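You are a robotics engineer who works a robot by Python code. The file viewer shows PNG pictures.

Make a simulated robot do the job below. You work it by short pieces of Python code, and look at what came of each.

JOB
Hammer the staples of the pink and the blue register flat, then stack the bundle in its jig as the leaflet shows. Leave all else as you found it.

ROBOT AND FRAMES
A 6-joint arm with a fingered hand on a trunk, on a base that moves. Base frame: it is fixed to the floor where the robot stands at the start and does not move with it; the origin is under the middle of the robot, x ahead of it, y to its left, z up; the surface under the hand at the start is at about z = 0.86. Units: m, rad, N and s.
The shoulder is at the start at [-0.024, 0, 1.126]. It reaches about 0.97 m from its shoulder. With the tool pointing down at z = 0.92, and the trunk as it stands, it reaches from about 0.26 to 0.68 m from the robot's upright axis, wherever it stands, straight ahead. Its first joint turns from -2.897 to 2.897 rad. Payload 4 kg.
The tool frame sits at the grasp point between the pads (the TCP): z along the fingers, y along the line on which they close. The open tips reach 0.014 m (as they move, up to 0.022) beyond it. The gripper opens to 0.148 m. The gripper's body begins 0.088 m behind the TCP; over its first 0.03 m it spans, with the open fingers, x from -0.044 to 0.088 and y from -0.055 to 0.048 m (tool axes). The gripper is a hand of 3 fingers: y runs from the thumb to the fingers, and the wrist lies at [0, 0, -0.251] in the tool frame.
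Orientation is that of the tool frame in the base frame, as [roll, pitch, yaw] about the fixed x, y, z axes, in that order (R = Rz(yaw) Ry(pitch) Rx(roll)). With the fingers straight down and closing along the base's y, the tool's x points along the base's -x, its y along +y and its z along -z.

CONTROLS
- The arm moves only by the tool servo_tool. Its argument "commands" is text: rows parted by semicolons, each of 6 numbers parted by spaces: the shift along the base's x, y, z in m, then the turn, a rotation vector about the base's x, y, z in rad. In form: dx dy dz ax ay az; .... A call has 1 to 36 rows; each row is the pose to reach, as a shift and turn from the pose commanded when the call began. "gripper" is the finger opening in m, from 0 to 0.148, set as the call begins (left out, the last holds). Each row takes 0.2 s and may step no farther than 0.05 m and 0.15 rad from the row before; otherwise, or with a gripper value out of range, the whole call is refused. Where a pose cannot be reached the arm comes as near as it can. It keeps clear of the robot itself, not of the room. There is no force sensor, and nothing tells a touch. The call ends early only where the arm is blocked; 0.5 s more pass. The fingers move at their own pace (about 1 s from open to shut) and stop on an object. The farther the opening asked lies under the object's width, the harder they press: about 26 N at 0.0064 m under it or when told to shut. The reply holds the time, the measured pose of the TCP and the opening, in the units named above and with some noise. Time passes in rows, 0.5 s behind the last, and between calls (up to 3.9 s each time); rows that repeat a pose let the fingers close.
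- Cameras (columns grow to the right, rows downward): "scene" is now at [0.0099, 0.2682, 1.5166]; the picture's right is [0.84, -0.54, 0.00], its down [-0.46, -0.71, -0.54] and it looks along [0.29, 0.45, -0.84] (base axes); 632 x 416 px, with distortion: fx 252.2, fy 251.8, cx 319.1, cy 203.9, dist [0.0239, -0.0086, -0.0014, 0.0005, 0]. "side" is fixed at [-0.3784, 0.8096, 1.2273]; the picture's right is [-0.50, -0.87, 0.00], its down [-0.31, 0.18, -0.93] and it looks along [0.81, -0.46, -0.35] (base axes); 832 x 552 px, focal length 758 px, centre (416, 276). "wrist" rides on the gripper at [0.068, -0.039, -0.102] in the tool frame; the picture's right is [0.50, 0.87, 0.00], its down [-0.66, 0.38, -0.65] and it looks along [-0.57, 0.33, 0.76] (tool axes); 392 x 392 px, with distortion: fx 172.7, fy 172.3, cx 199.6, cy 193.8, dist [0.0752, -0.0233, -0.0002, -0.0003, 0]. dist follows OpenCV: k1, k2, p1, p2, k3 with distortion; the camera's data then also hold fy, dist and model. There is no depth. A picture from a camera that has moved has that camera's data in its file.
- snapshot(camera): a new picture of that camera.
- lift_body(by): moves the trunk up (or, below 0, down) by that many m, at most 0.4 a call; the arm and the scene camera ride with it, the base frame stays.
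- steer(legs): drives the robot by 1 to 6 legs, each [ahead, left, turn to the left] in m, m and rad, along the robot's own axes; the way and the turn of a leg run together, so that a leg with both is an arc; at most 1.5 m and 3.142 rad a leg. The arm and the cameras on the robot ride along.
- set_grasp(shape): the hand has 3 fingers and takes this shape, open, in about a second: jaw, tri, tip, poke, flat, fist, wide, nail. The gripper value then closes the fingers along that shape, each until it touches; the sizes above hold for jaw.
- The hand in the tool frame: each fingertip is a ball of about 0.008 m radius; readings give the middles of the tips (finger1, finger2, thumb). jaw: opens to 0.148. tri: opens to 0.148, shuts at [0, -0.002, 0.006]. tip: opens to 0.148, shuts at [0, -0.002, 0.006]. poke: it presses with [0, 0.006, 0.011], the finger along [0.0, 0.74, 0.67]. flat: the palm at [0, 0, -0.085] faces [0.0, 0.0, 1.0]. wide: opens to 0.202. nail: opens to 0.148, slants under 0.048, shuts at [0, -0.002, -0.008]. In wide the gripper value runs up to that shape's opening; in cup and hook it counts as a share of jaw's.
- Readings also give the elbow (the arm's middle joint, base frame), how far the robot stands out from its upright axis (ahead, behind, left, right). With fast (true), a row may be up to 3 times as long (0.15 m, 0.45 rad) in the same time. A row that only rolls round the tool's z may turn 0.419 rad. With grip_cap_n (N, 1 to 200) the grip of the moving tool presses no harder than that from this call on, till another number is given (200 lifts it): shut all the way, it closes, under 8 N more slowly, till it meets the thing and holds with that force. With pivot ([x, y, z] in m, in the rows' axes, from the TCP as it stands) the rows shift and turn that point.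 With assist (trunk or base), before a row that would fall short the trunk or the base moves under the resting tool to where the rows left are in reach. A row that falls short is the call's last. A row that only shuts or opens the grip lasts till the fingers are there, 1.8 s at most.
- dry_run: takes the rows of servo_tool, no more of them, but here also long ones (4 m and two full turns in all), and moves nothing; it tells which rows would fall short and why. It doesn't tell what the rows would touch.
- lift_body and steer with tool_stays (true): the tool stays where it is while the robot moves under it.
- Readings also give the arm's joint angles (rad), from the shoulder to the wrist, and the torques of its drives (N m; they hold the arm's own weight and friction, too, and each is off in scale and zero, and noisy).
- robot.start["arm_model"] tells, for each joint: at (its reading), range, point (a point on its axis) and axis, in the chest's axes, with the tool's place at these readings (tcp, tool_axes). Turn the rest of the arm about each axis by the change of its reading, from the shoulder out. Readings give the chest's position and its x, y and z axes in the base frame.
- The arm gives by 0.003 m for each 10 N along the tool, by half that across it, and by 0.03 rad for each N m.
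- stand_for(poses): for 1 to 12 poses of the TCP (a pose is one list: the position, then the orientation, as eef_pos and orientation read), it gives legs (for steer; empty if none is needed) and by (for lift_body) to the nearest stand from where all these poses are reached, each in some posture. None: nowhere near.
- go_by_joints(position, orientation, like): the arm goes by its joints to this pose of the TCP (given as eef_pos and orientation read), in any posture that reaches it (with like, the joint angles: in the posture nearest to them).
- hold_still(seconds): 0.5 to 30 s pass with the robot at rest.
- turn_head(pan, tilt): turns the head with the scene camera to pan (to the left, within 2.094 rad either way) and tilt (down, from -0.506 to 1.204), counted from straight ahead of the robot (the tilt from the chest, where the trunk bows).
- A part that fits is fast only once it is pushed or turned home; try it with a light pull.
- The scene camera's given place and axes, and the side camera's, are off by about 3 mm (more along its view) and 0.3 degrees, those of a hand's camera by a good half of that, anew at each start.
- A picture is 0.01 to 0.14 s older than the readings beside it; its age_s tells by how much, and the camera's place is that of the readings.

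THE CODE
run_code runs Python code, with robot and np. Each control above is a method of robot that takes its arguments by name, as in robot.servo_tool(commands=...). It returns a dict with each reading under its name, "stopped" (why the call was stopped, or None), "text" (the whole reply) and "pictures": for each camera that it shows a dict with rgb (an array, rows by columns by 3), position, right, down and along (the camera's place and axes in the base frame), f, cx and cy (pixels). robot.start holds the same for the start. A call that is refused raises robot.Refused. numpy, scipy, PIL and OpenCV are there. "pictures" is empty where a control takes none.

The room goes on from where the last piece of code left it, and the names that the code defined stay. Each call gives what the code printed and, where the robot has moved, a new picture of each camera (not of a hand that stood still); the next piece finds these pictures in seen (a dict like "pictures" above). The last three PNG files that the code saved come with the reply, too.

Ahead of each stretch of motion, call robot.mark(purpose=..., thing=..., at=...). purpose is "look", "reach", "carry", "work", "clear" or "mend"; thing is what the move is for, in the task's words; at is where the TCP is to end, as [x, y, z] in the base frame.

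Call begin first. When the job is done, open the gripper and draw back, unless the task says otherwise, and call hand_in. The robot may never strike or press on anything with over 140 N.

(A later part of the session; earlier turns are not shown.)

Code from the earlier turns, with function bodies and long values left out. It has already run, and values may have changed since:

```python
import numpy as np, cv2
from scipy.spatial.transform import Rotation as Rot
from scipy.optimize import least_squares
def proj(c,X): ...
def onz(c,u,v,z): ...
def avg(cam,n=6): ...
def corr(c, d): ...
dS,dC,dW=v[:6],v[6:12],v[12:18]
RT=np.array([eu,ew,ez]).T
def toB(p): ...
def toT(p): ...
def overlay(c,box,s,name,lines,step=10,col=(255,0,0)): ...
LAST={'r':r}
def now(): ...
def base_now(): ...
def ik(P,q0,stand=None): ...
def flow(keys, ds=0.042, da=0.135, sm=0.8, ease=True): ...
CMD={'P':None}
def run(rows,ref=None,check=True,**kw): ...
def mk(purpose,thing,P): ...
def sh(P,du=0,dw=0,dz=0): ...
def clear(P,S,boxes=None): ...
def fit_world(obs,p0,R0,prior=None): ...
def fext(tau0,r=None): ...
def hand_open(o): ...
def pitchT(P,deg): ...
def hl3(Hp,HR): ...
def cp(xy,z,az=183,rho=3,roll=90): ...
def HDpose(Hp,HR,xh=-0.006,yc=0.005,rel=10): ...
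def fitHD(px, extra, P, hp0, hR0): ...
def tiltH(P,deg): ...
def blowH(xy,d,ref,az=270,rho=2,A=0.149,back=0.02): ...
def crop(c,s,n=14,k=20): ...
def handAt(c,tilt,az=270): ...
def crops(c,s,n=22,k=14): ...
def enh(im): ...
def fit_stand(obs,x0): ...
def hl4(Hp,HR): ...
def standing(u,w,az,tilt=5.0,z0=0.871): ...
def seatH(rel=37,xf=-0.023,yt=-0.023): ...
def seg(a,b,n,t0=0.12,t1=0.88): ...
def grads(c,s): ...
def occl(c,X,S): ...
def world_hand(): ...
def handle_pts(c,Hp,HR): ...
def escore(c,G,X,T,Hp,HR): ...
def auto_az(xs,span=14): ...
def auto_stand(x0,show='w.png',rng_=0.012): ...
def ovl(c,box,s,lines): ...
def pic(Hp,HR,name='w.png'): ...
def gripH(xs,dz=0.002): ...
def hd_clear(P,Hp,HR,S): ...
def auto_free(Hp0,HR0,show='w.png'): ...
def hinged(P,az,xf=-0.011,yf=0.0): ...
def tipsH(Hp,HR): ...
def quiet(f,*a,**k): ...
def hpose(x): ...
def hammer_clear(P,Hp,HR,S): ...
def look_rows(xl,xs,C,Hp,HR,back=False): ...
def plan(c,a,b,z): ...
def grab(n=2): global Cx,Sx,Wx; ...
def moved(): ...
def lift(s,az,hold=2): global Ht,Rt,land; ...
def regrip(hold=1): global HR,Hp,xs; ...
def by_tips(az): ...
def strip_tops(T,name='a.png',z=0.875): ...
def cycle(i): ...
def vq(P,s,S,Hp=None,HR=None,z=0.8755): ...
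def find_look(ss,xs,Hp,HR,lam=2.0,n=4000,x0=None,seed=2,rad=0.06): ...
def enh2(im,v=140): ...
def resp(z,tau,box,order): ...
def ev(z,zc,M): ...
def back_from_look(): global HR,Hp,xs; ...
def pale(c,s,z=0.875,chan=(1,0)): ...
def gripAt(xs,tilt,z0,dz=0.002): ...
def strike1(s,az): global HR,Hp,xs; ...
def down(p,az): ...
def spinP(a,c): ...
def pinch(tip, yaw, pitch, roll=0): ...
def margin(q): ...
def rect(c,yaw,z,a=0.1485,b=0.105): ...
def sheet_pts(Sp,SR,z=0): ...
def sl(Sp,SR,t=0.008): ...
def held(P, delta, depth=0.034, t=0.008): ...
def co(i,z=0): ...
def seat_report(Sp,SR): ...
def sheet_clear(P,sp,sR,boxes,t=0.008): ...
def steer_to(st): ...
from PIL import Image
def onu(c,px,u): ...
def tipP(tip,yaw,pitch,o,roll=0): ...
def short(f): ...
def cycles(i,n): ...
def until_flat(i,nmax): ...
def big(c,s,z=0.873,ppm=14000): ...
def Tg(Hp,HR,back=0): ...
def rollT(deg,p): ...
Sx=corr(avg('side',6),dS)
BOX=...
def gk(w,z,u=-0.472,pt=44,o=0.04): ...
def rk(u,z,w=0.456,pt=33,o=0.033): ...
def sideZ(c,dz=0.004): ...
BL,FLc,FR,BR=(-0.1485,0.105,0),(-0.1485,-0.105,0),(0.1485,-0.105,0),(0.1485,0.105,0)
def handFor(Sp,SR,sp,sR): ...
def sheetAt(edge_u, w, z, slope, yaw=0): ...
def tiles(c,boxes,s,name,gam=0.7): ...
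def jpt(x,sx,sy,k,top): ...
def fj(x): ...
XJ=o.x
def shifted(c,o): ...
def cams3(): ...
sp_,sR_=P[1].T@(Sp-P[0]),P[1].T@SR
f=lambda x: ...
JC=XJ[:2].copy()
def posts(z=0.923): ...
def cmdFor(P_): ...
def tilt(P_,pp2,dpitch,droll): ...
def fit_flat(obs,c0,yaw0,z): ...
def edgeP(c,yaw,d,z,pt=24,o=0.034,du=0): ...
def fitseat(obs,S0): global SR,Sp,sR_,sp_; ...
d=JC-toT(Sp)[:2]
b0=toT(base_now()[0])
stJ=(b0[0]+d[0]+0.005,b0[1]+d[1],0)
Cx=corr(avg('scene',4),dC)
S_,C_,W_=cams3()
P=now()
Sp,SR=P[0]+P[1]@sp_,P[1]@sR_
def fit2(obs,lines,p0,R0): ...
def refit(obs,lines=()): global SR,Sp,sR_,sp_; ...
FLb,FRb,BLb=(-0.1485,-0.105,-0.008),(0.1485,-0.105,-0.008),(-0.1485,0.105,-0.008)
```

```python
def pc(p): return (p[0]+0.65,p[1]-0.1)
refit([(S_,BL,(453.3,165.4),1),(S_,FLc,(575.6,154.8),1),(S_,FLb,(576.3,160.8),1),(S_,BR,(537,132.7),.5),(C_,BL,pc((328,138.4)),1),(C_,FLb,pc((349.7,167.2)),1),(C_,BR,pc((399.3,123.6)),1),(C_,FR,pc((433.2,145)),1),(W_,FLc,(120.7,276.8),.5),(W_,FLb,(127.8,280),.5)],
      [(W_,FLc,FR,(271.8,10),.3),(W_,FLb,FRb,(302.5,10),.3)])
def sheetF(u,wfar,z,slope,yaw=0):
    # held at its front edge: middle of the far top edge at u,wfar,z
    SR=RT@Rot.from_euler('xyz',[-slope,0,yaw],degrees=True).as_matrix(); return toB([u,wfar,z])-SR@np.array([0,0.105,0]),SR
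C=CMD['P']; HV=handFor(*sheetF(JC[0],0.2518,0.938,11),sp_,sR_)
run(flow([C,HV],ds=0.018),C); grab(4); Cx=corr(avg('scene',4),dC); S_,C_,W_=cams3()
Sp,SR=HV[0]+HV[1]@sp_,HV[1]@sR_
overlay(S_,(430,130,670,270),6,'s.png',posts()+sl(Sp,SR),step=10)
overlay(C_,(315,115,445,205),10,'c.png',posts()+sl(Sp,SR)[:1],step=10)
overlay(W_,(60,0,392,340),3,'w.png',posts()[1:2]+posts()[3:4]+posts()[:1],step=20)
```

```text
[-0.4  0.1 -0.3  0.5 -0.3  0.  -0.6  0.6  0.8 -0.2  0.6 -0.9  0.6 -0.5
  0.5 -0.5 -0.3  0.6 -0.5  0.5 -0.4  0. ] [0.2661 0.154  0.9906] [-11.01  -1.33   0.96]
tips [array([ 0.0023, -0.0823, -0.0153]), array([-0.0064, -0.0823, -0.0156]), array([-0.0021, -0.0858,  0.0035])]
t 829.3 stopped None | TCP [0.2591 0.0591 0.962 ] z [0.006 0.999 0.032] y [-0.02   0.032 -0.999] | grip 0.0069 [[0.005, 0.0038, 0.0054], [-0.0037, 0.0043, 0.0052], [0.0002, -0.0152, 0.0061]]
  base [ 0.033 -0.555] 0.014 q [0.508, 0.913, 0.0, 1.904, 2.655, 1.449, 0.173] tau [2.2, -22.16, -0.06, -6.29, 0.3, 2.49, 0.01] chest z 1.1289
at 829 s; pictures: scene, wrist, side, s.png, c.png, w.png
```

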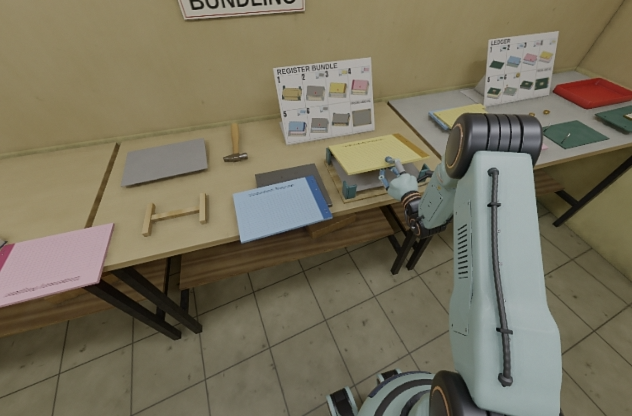

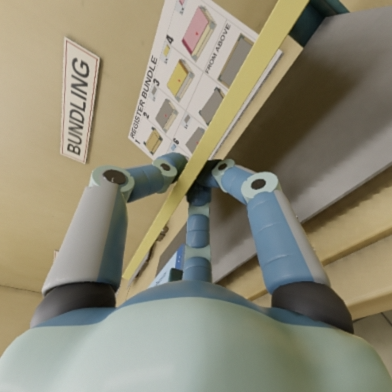

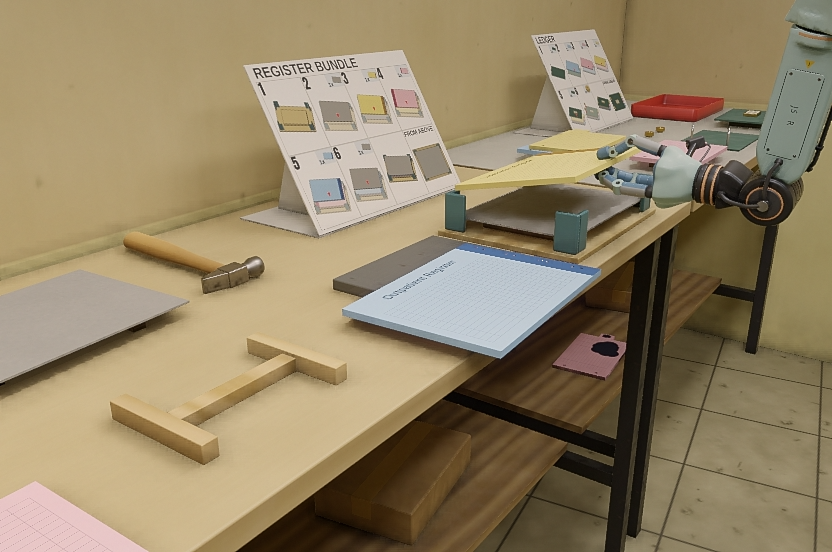

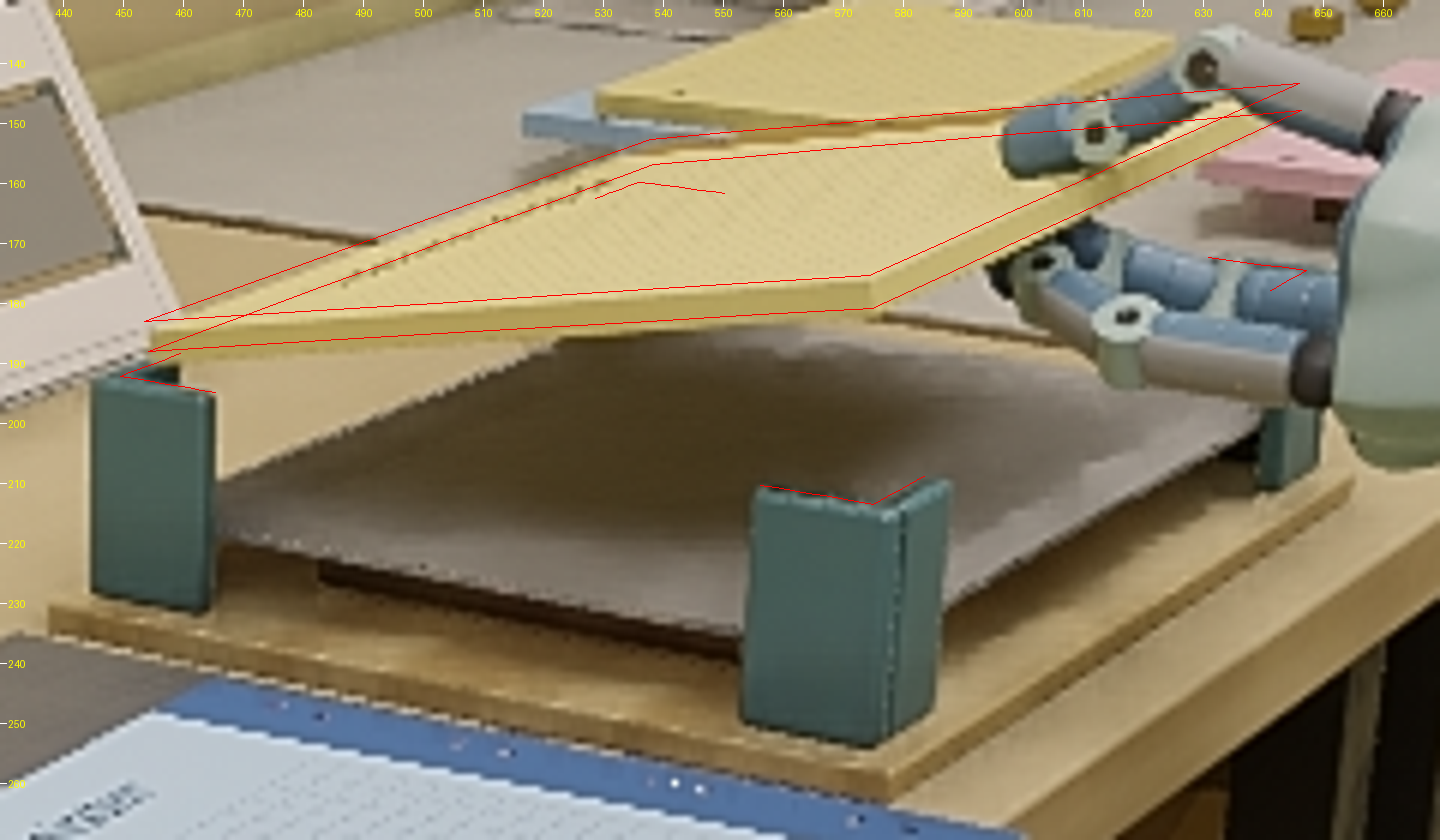

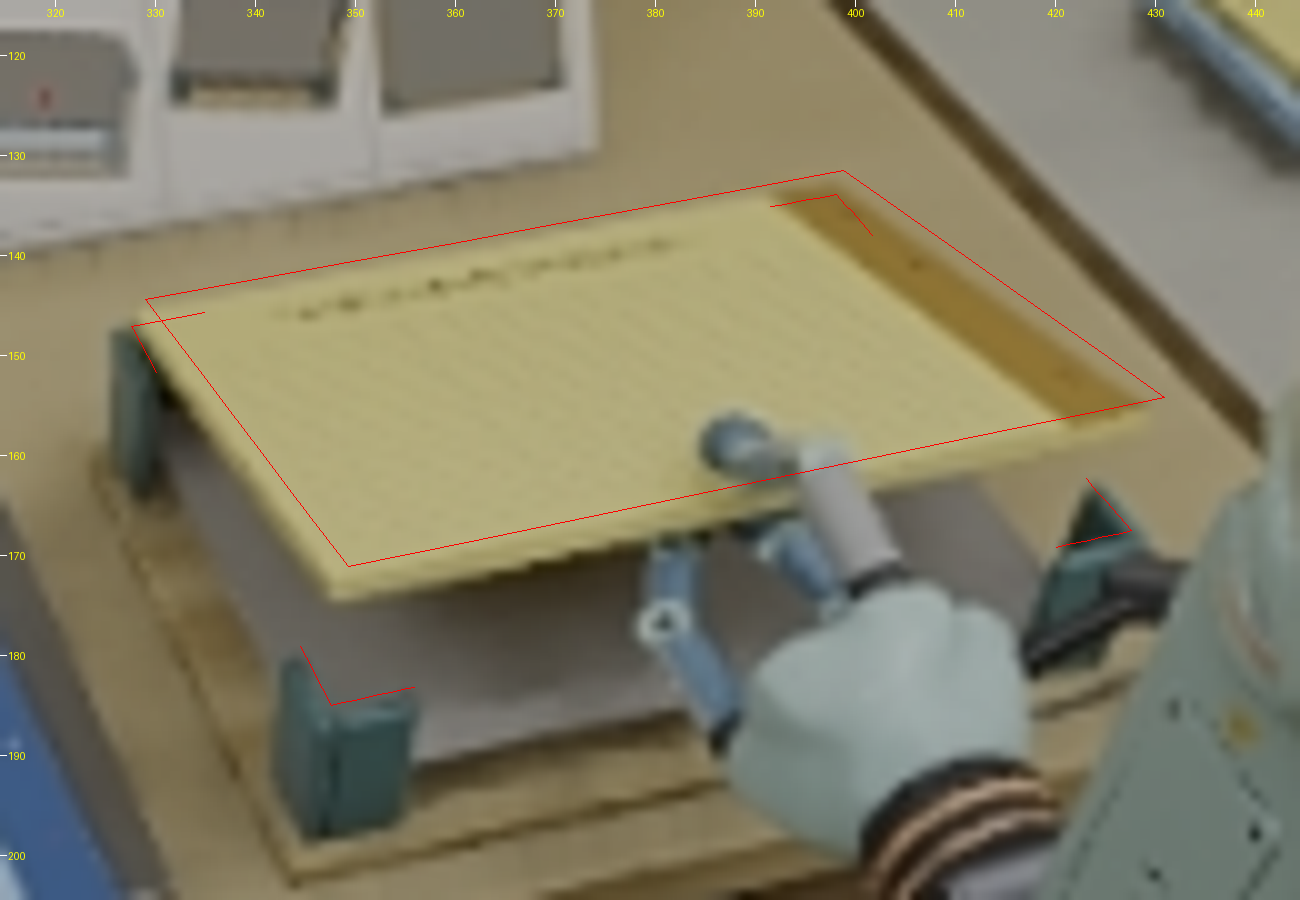

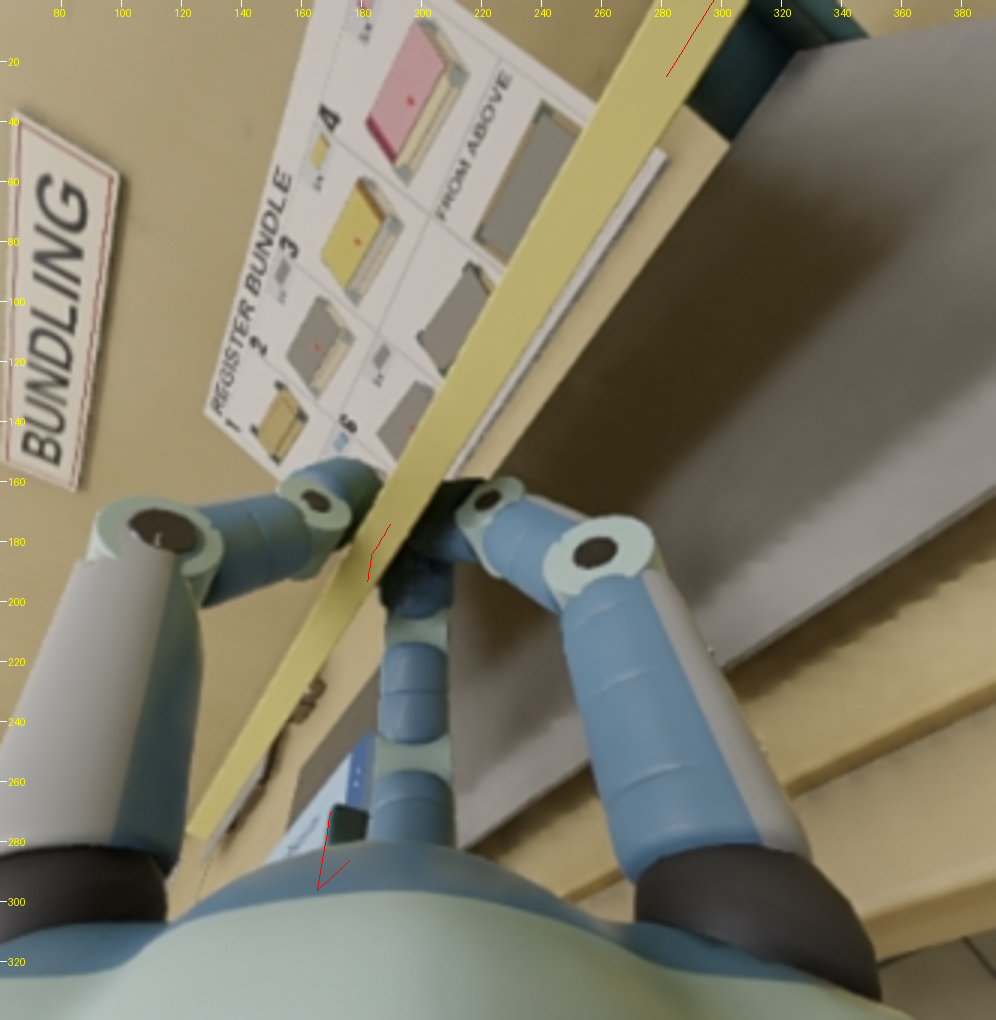

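```python
grab(3)
S_,C_,W_=cams3()
P=now()
Sp,SR=P[0]+P[1]@sp_,P[1]@sR_
print(toT(Sp))
Image.fromarray(Cx['rgb']).resize((1264,832),Image.BICUBIC).save('a.png')
Image.fromarray(Sx['rgb']).save('b.png')
overlay(W_,(0,0,392,392),3,'c.png',sl(Sp,SR)+posts(),step=20)
```

```text
[0.26141347 0.14833461 0.95754264]
at 829 s; pictures: a.png, b.png, c.png
```

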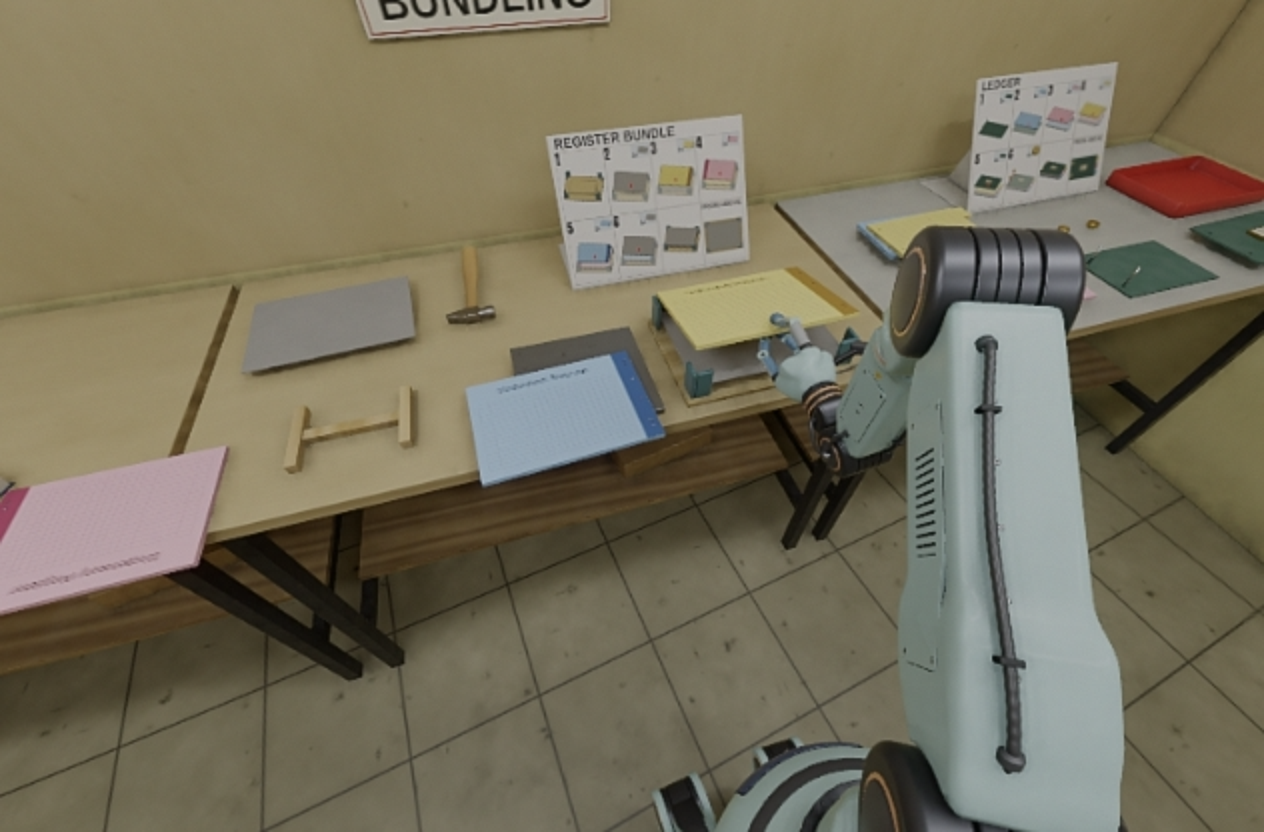

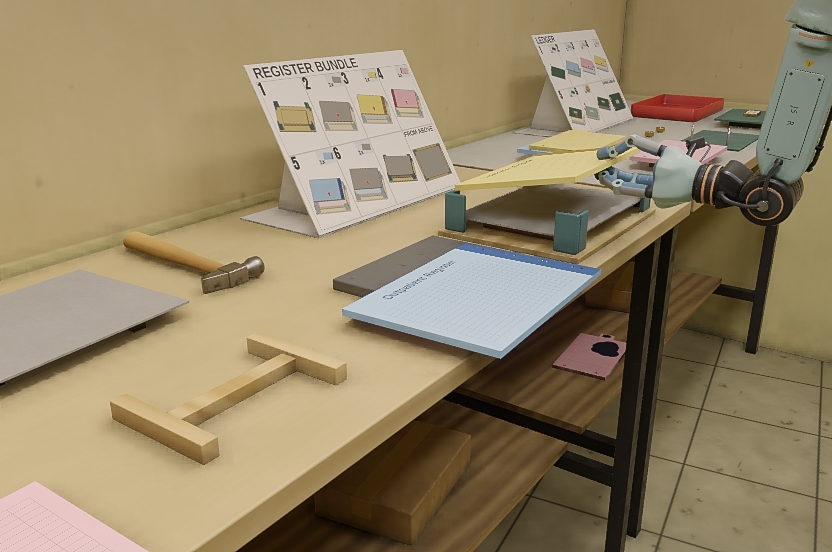

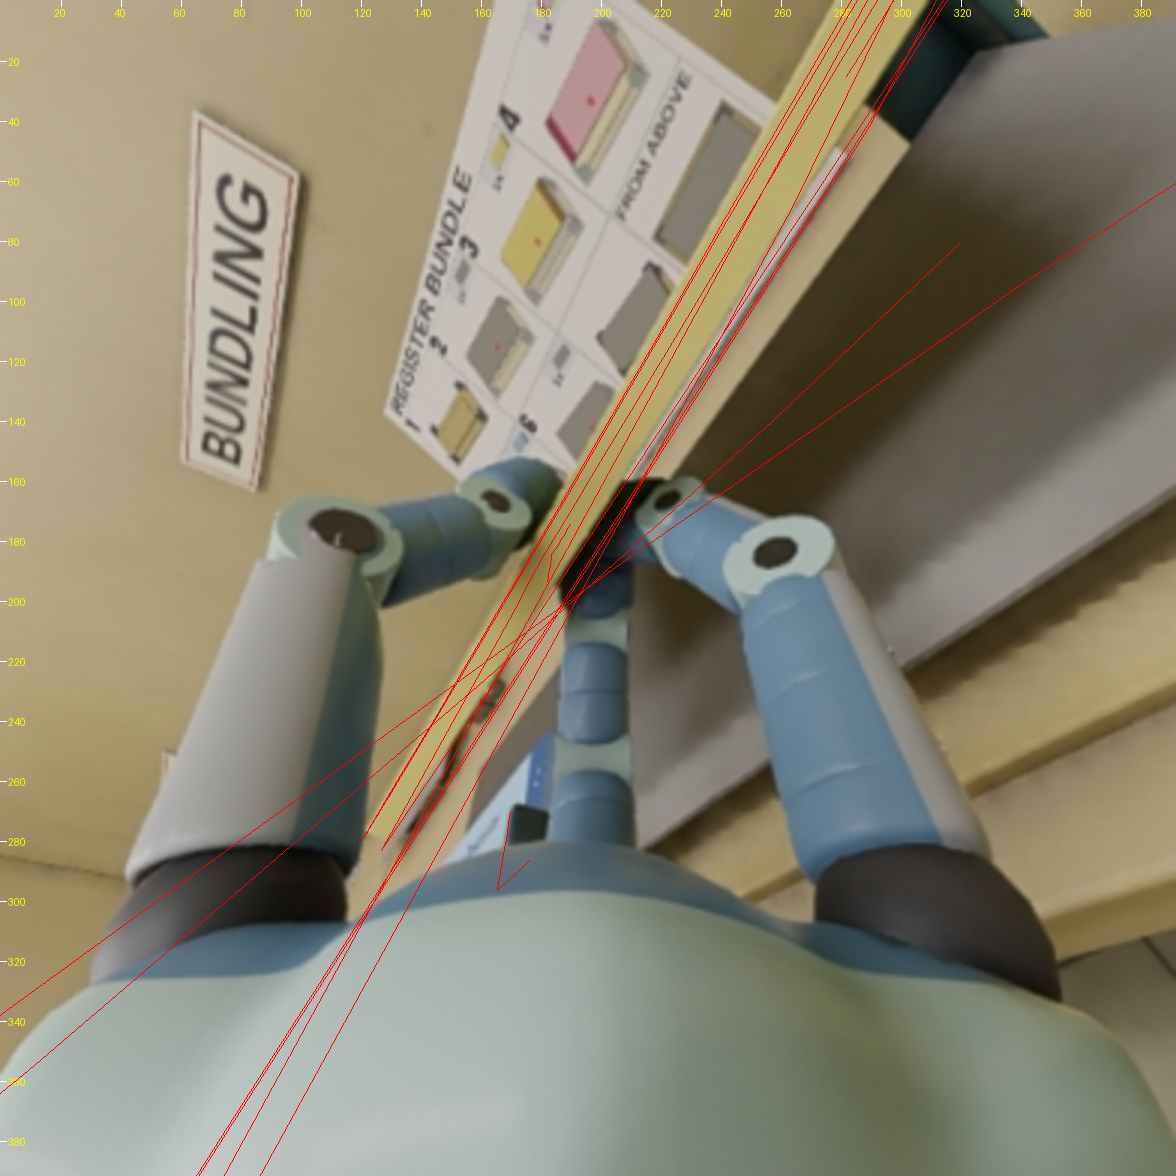

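```python
uY=JC[0]+0.0015
P1=handFor(*sheetF(uY,0.2518,0.928,11),sp_,sR_)
P2=handFor(*sheetF(uY,0.2518,0.896,11),sp_,sR_)
print(toT(P2[0]),clear(P2,hand_open(0.008)))
tau0=LAST['r']['joint torques']
mk('carry','yellow register',P2)
rows=[handFor(*sheetF(uY,0.2518,z,11),sp_,sR_) for z in (0.932,0.924,0.915,0.906,0.899,0.896)]
r=run(rows,CMD['P'])
print(fext(tau0))
grab(3); S_,C_,W_=cams3()
Sp,SR=sheetF(uY,0.2518,0.896,11)
overlay(S_,(420,120,700,290),4,'a.png',sl(Sp,SR)+posts())
overlay(C_,(310,120,450,215),8,'b.png',sl(Sp,SR)+posts())
Image.fromarray(Wx['rgb']).resize((1176,1176),Image.BICUBIC).save('c.png')
```

```text
[0.26355511 0.05955502 0.9204944 ] [(0.0065, 'stack', 2), (0.0173, 'jigbase', 3)]
t 830.8 stopped None | TCP [0.2624 0.0606 0.9199] z [0.006 0.999 0.032] y [-0.02   0.032 -0.999] | grip 0.007 [[0.005, 0.0038, 0.0054], [-0.0037, 0.0043, 0.0052], [0.0002, -0.0152, 0.0061]]
  base [ 0.033 -0.555] 0.014 q [0.508, 1.019, 0.0, 1.838, 2.656, 1.485, 0.154] tau [1.97, -24.06, -0.08, -5.26, 0.34, 2.53, -0.04] chest z 1.1289
[ 1.9  4.7 -3.5]
at 831 s; pictures: scene, wrist, side, a.png, b.png, c.png
```

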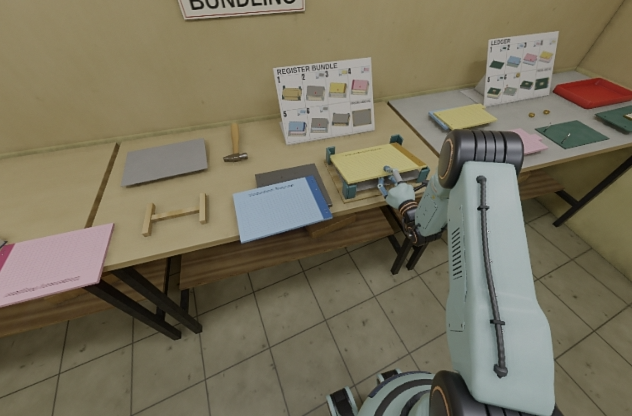

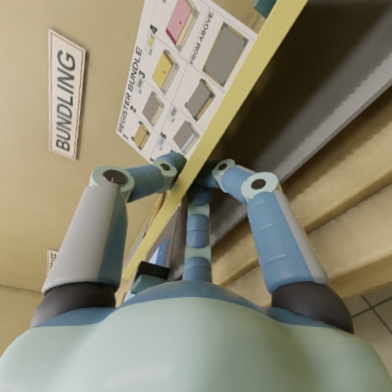

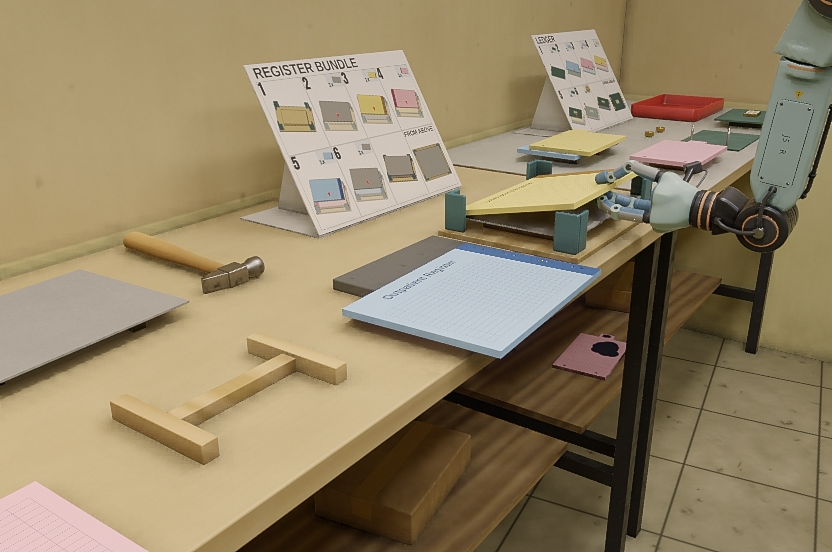

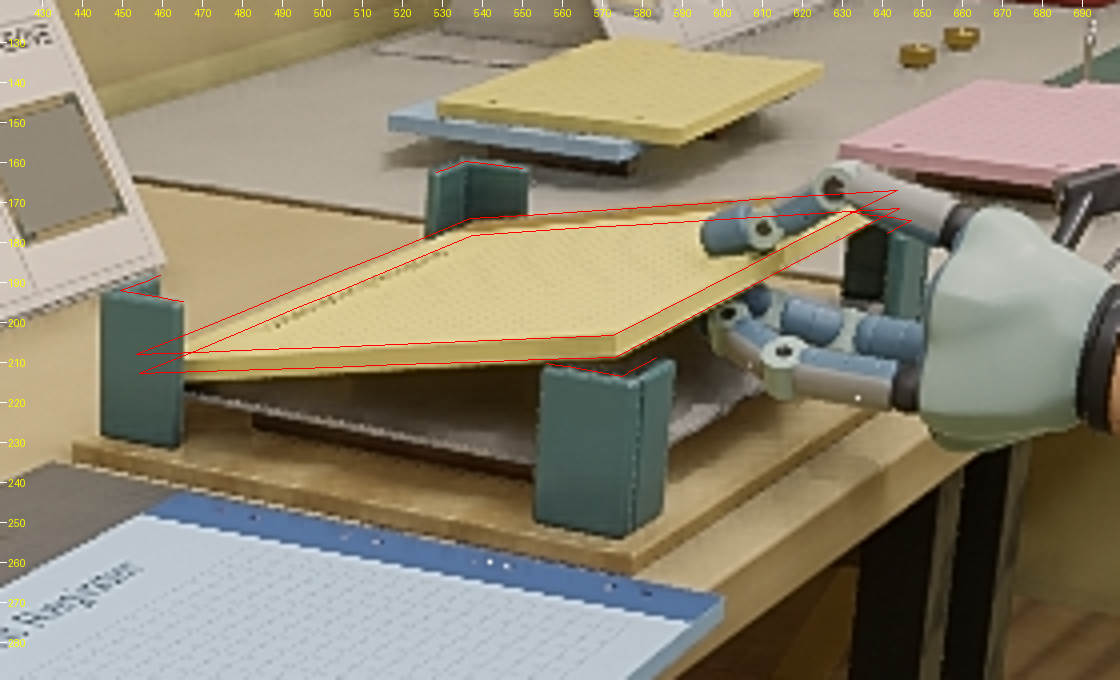

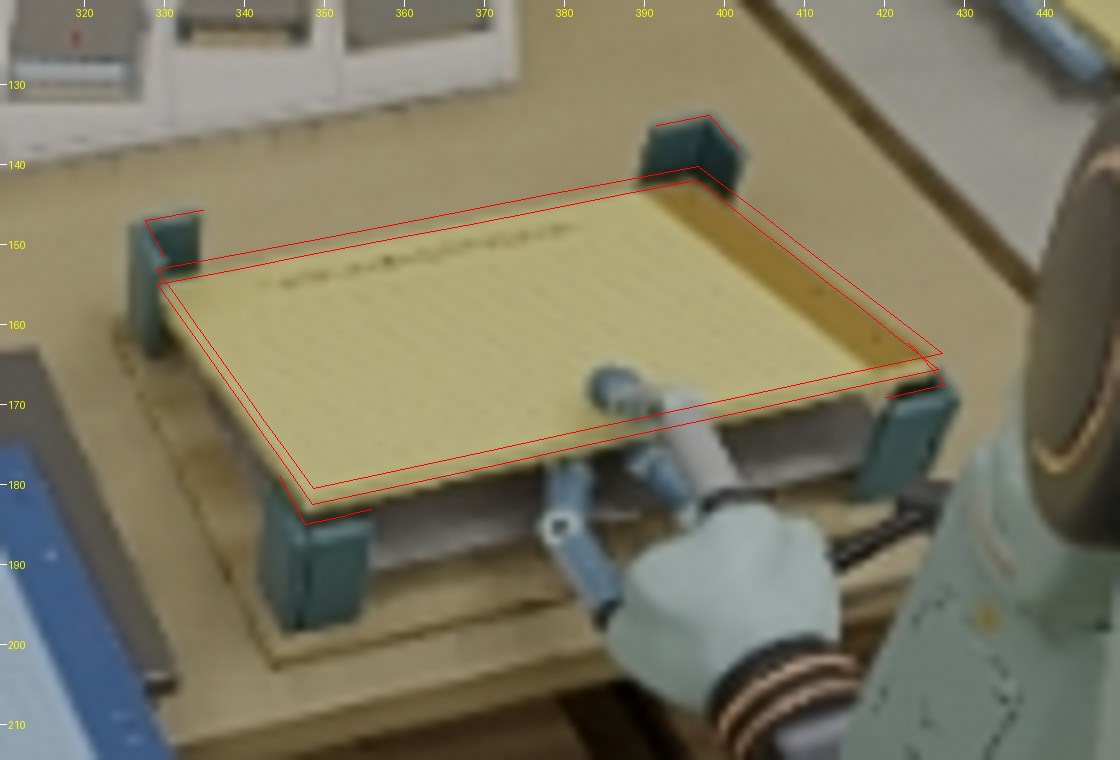

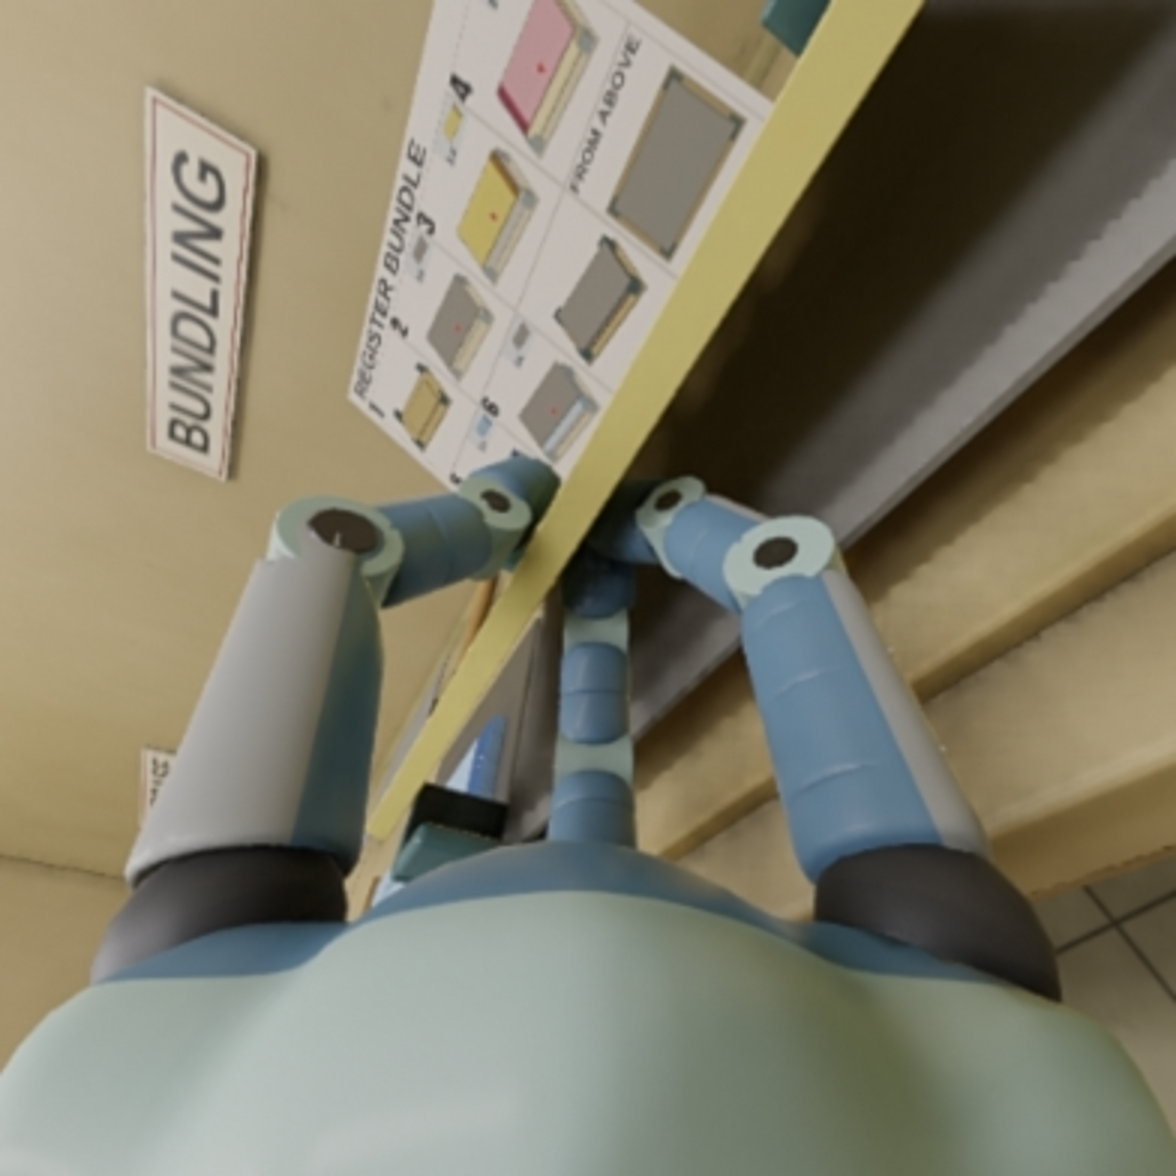

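```python
P0=CMD['P']
pp=toT(P0[0]+P0[1]@np.array([0,-0.004,0.005])); print(pp)
Rt=RT.T@P0[1]; print(Rt.round(3))
def rot_u(P,piv,deg):
    # turn pose about the table's u axis through piv (table frame); deg>0 pitches the fingers down
    Rr=RT@Rot.from_rotvec([-np.radians(deg),0,0]).as_matrix()@RT.T; c=toB(piv)
    return c+Rr@(P[0]-c),Rr@P[1]
def lowered(P0,zp,dp,wfar_shift=0.0,zfar=0.889):
    pp=toT(P0[0]+P0[1]@np.array([0,-0.004,0.005]))
    Sp,SR=P0[0]+P0[1]@sp_,P0[1]@sR_
    far=toT(Sp+SR@np.array([0,0.105,-0.004]))
    L=np.hypot(far[1]-pp[1],far[2]-pp[2])
    w=far[1]+wfar_shift-np.sqrt(L**2-(zp-zfar)**2)
    Q=rot_u(P0,pp,dp); return sh(Q,0,w-pp[1],zp-pp[2])
for zp,dp in ((0.9075,16),(0.9075,12),(0.9075,8),(0.909,10)):
    Q=lowered(P0,zp,dp,0.001)
    q,e=ik(Q,LAST['r']['joint angles'])
    print(zp,dp,toT(Q[0]).round(4),(RT.T@Q[1][:,2]).round(3),q.round(2),round(e,4),clear(Q,hand_open(0.008)),clear(Q,hand_open(0.02)),clear(sh(Q,0,-0.015,0),hand_open(0.02)),clear(sh(Q,0,-0.035,0),hand_open(0.02)))
```

```text
[0.26369441 0.06442412 0.92465041]
[[ 1.    -0.022  0.01 ]
 [-0.01   0.032  0.999]
 [-0.022 -0.999  0.032]]
0.9075 16 [0.2636 0.0577 0.9048] [ 0.01   0.969 -0.245] [0.51 0.89 0.   1.9  2.61 1.15 0.2 ] 0.0 [(-0.0005, 'stack', 2), (0.0135, 'plat', 0)] [(-0.0017, 'stack', 1), (0.0122, 'plat', 6)] [(-0.0001, 'stack', 0), (0.0163, 'jigbase', 2)] [(0.0096, 'stack', 6), (0.0214, 'jigbase', 0)]
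0.9075 12 [0.2636 0.0579 0.9044] [ 0.01   0.984 -0.177] [0.51 0.93 0.   1.89 2.62 1.24 0.18] 0.0 [(-0.0026, 'stack', 2), (0.0103, 'jigbase', 3)] [(-0.0034, 'stack', 8), (0.0095, 'jigbase', 3)] [(-0.0003, 'stack', 0), (0.0142, 'jigbase', 2)] [(0.0088, 'stack', 6), (0.0208, 'jigbase', 1)]
0.9075 8 [0.2636 0.0581 0.9041] [ 0.01   0.994 -0.108] [0.51 0.97 0.   1.87 2.64 1.34 0.16] 0.0 [(-0.0047, 'stack', 2), (0.0067, 'jigbase', 3)] [(-0.0056, 'stack', 8), (0.0059, 'jigbase', 3)] [(-0.0004, 'stack', 0), (0.0122, 'jigbase', 2)] [(0.008, 'stack', 0), (0.0194, 'jigbase', 1)]
0.909 10 [0.2636 0.0581 0.9058] [ 0.01   0.99  -0.142] [0.51 0.95 0.   1.88 2.63 1.29 0.17] 0.0 [(-0.0028, 'stack', 2), (0.0099, 'jigbase', 3)] [(-0.0038, 'stack', 2), (0.0091, 'jigbase', 3)] [(0.0012, 'stack', 0), (0.0147, 'jigbase', 2)] [(0.0091, 'stack', 0), (0.0215, 'jigbase', 1)]
at 831 s; pictures: none, as the robot has not moved
```

```python
P0=CMD['P']
Q=lowered(P0,0.911,11,0.001)
rows=[lowered(P0,0.92465+(0.911-0.92465)*s,11*s,0.001*s,zfar=0.892-0.003*min(1,2*s)) for s in (0.2,0.5,0.8,1.0)]
print([toT(p[0]).round(4) for p in rows])
tau0=LAST['r']['joint torques']
mk('carry','yellow register',Q)
r=run(rows,P0)
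print(fext(tau0))
grab(2); S_,C_,W_=cams3()
overlay(S_,(420,120,700,290),4,'a.png',posts())
overlay(C_,(310,120,450,215),8,'b.png',posts())
Image.fromarray(Wx['rgb']).resize((1176,1176),Image.BICUBIC).save('c.png')
```

```text
[array([0.2636, 0.0594, 0.918 ]), array([0.2636, 0.0591, 0.9142]), array([0.2636, 0.0586, 0.9104]), array([0.2636, 0.0583, 0.9078])]
t 832.0 stopped None | TCP [0.2629 0.0594 0.9091] z [ 0.008  0.989 -0.147] y [-0.016 -0.147 -0.989] | grip 0.008 [[0.005, 0.0038, 0.0054], [-0.0037, 0.0043, 0.0052], [-0.0001, -0.0143, 0.0048]]
  base [ 0.033 -0.555] 0.014 q [0.511, 0.937, 0.0, 1.881, 2.623, 1.274, 0.175] tau [1.48, -21.8, -0.18, -4.65, 0.04, 1.59, -0.04] chest z 1.1289
[-0. -2.  4.]
at 832 s; pictures: scene, wrist, side, a.png, b.png, c.png
```

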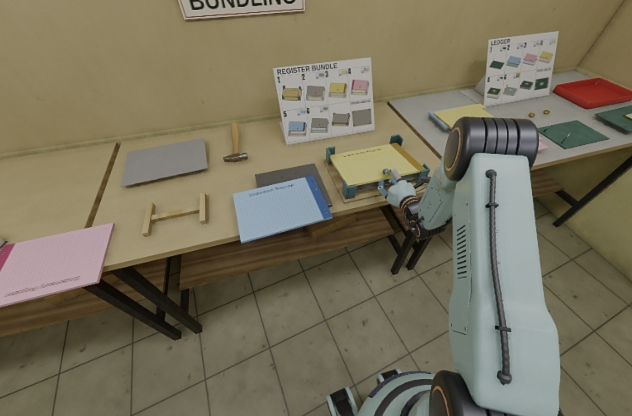

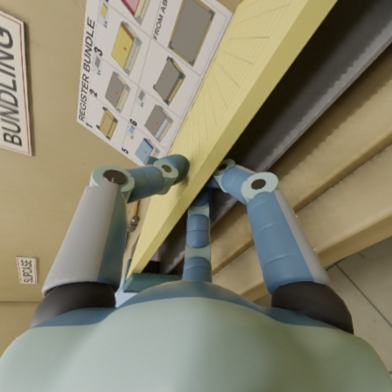

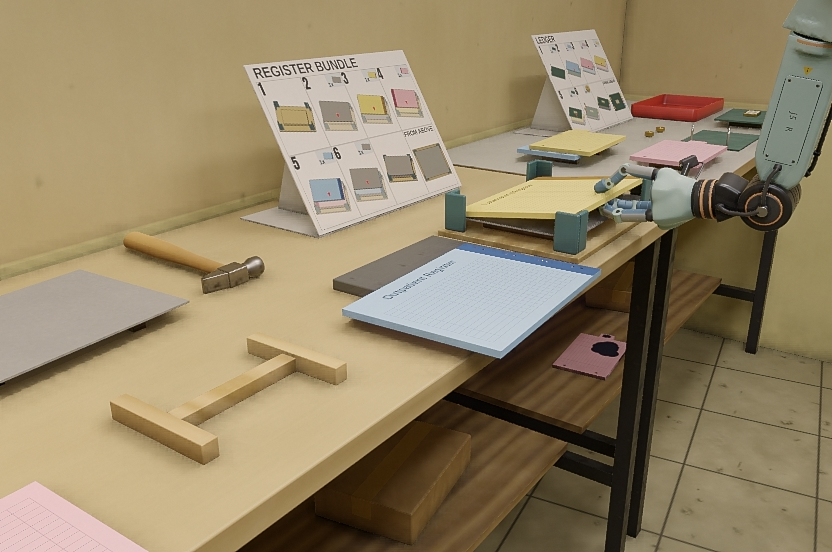

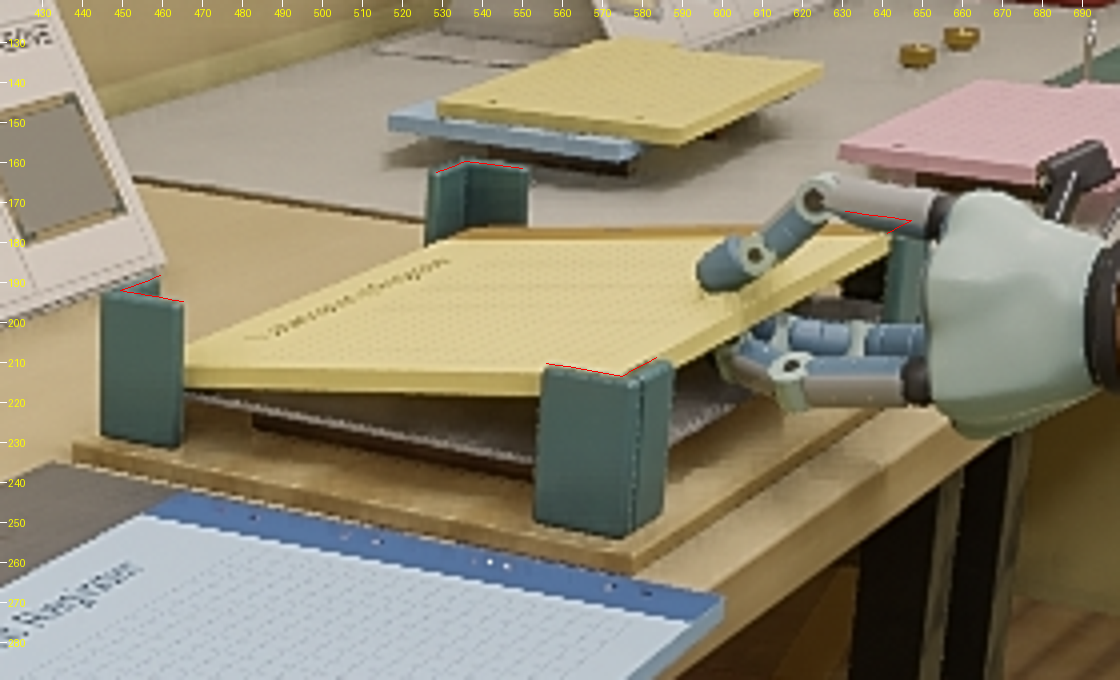

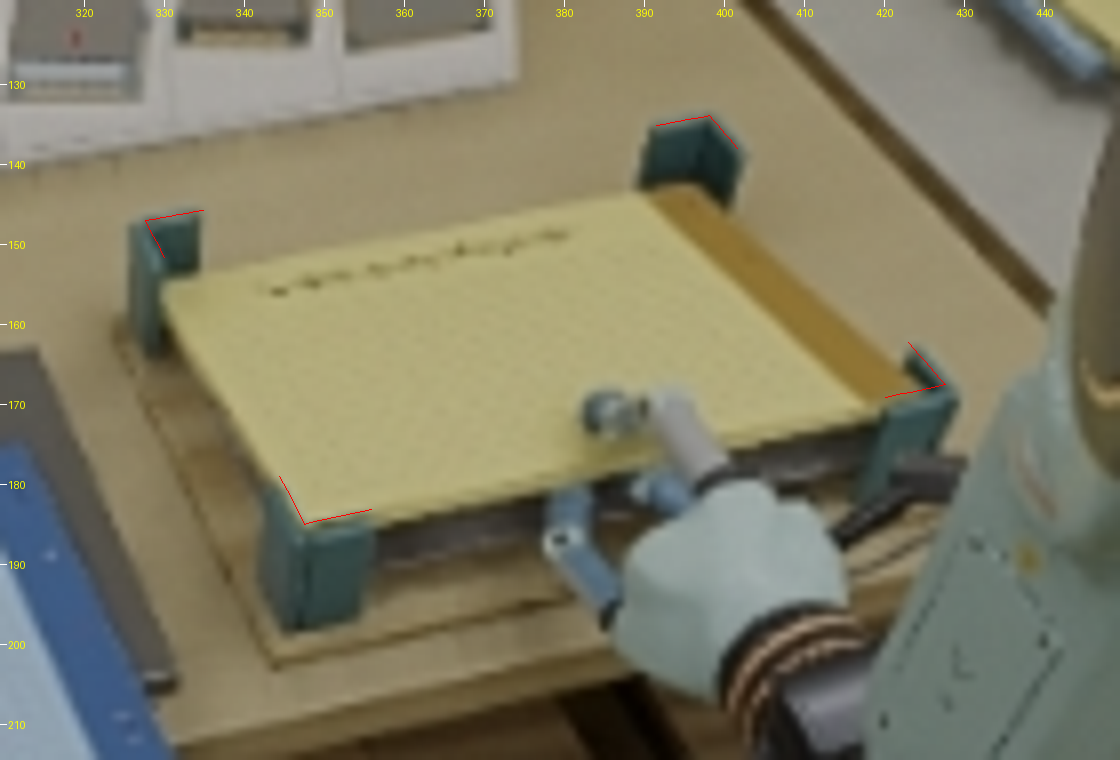

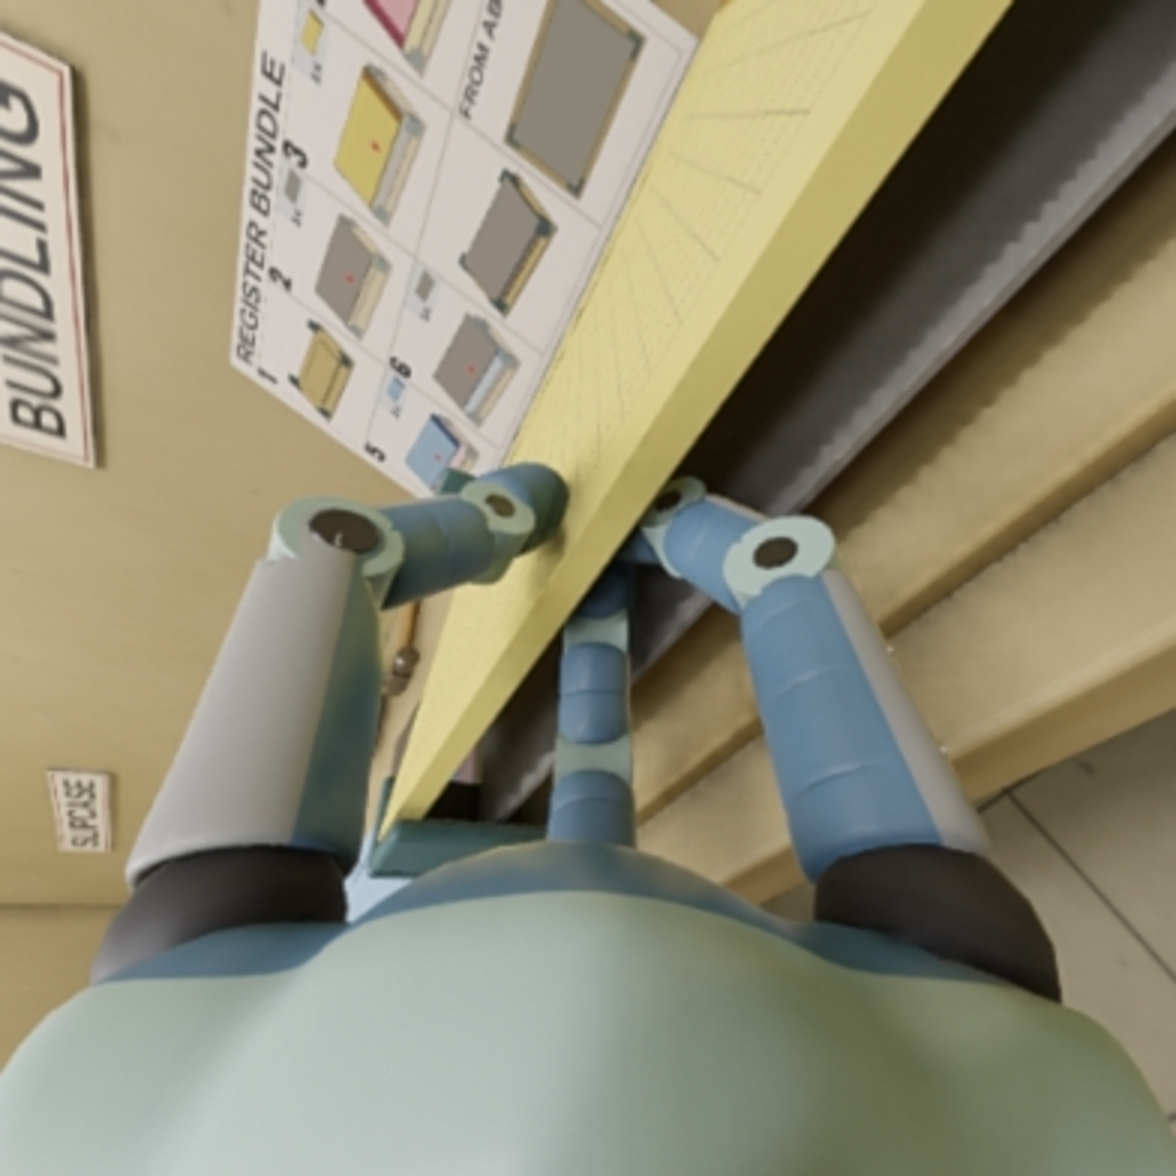

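```python
cP=np.array([-0.798,0.053])
q0=np.array(LAST['r']['joint angles'])
for st in ((-1.03,-0.57,0),(-1.03,-0.60,0),(-1.0,-0.60,0),(-0.98,-0.60,0)):
  for pt in (4,8,12):
    G=edgeP(cP,0.7,0.018,0.842,pt=pt,o=0.03)
    A=edgeP(cP,0.7,-0.04,0.842,pt=pt,o=0.03)
    L=pinch([-0.798,-0.035,1.0],0.7,0)
    print(st,pt,[ (ik(p,q0,st)[0].round(2).tolist(),round(ik(p,q0,st)[1],4)) for p in (A,G,L)])
```

```text
(-1.03, -0.57, 0) 4 [([0.69, 1.12, 0.0, 2.1, 2.43, 1.69, -0.05], np.float64(0.0)), ([0.6, 1.11, 0.0, 1.98, 2.53, 1.59, 0.03], np.float64(0.0)), ([0.62, 0.76, 0.0, 2.17, 2.51, 1.54, 0.12], np.float64(0.0))]
(-1.03, -0.57, 0) 8 [([0.69, 1.07, 0.0, 2.13, 2.43, 1.61, -0.04], np.float64(0.0)), ([0.6, 1.06, 0.0, 2.0, 2.52, 1.5, 0.04], np.float64(0.0)), ([0.62, 0.76, 0.0, 2.17, 2.51, 1.54, 0.12], np.float64(0.0))]
(-1.03, -0.57, 0) 12 [([0.69, 1.02, 0.0, 2.16, 2.44, 1.52, -0.02], np.float64(0.0)), ([0.6, 1.01, 0.0, 2.03, 2.52, 1.41, 0.06], np.float64(0.0)), ([0.62, 0.76, 0.0, 2.17, 2.51, 1.54, 0.12], np.float64(0.0))]
(-1.03, -0.6, 0) 4 [([0.64, 1.11, 0.0, 2.04, 2.48, 1.64, -0.01], np.float64(0.0)), ([0.56, 1.11, 0.0, 1.9, 2.57, 1.53, 0.07], np.float64(0.0)), ([0.58, 0.78, 0.0, 2.09, 2.55, 1.48, 0.15], np.float64(0.0))]
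(-1.03, -0.6, 0) 8 [([0.64, 1.06, 0.0, 2.07, 2.48, 1.56, 0.0], np.float64(0.0)), ([0.56, 1.07, 0.0, 1.93, 2.56, 1.44, 0.08], np.float64(0.0)), ([0.58, 0.78, 0.0, 2.09, 2.55, 1.48, 0.15], np.float64(0.0))]
(-1.03, -0.6, 0) 12 [([0.64, 1.01, 0.0, 2.09, 2.48, 1.47, 0.02], np.float64(0.0)), ([0.56, 1.02, 0.0, 1.95, 2.55, 1.35, 0.09], np.float64(0.0)), ([0.58, 0.78, 0.0, 2.09, 2.55, 1.48, 0.15], np.float64(0.0))]
(-1.0, -0.6, 0) 4 [([0.58, 1.11, 0.0, 2.09, 2.55, 1.68, -0.03], np.float64(0.0)), ([0.5, 1.1, 0.0, 1.95, 2.63, 1.56, 0.04], np.float64(0.0)), ([0.52, 0.76, 0.0, 2.15, 2.61, 1.5, 0.12], np.float64(0.0))]
(-1.0, -0.6, 0) 8 [([0.58, 1.06, 0.0, 2.12, 2.55, 1.6, -0.02], np.float64(0.0)), ([0.5, 1.06, 0.0, 1.98, 2.62, 1.47, 0.05], np.float64(0.0)), ([0.52, 0.76, 0.0, 2.15, 2.61, 1.5, 0.12], np.float64(0.0))]
(-1.0, -0.6, 0) 12 [([0.57, 1.01, 0.0, 2.14, 2.55, 1.5, -0.01], np.float64(0.0)), ([0.5, 1.01, 0.0, 2.0, 2.62, 1.38, 0.06], np.float64(0.0)), ([0.52, 0.76, 0.0, 2.15, 2.61, 1.5, 0.12], np.float64(0.0))]
(-0.98, -0.6, 0) 4 [([0.53, 1.11, 0.0, 2.12, 2.59, 1.71, -0.05], np.float64(0.0)), ([0.46, 1.1, 0.0, 1.98, 2.67, 1.58, 0.03], np.float64(0.0)), ([0.47, 0.75, 0.0, 2.18, 2.65, 1.52, 0.1], np.float64(0.0))]
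(-0.98, -0.6, 0) 8 [([0.53, 1.06, 0.0, 2.15, 2.59, 1.62, -0.04], np.float64(0.0)), ([0.46, 1.05, 0.0, 2.01, 2.67, 1.49, 0.03], np.float64(0.0)), ([0.47, 0.75, 0.0, 2.18, 2.65, 1.52, 0.1], np.float64(0.0))]
(-0.98, -0.6, 0) 12 [([0.53, 1.0, 0.0, 2.18, 2.6, 1.53, -0.02], np.float64(0.0)), ([0.45, 1.0, 0.0, 2.03, 2.66, 1.4, 0.05], np.float64(0.0)), ([0.47, 0.75, 0.0, 2.18, 2.65, 1.52, 0.1], np.float64(0.0))]
at 832 s; pictures: none, as the robot has not moved
```

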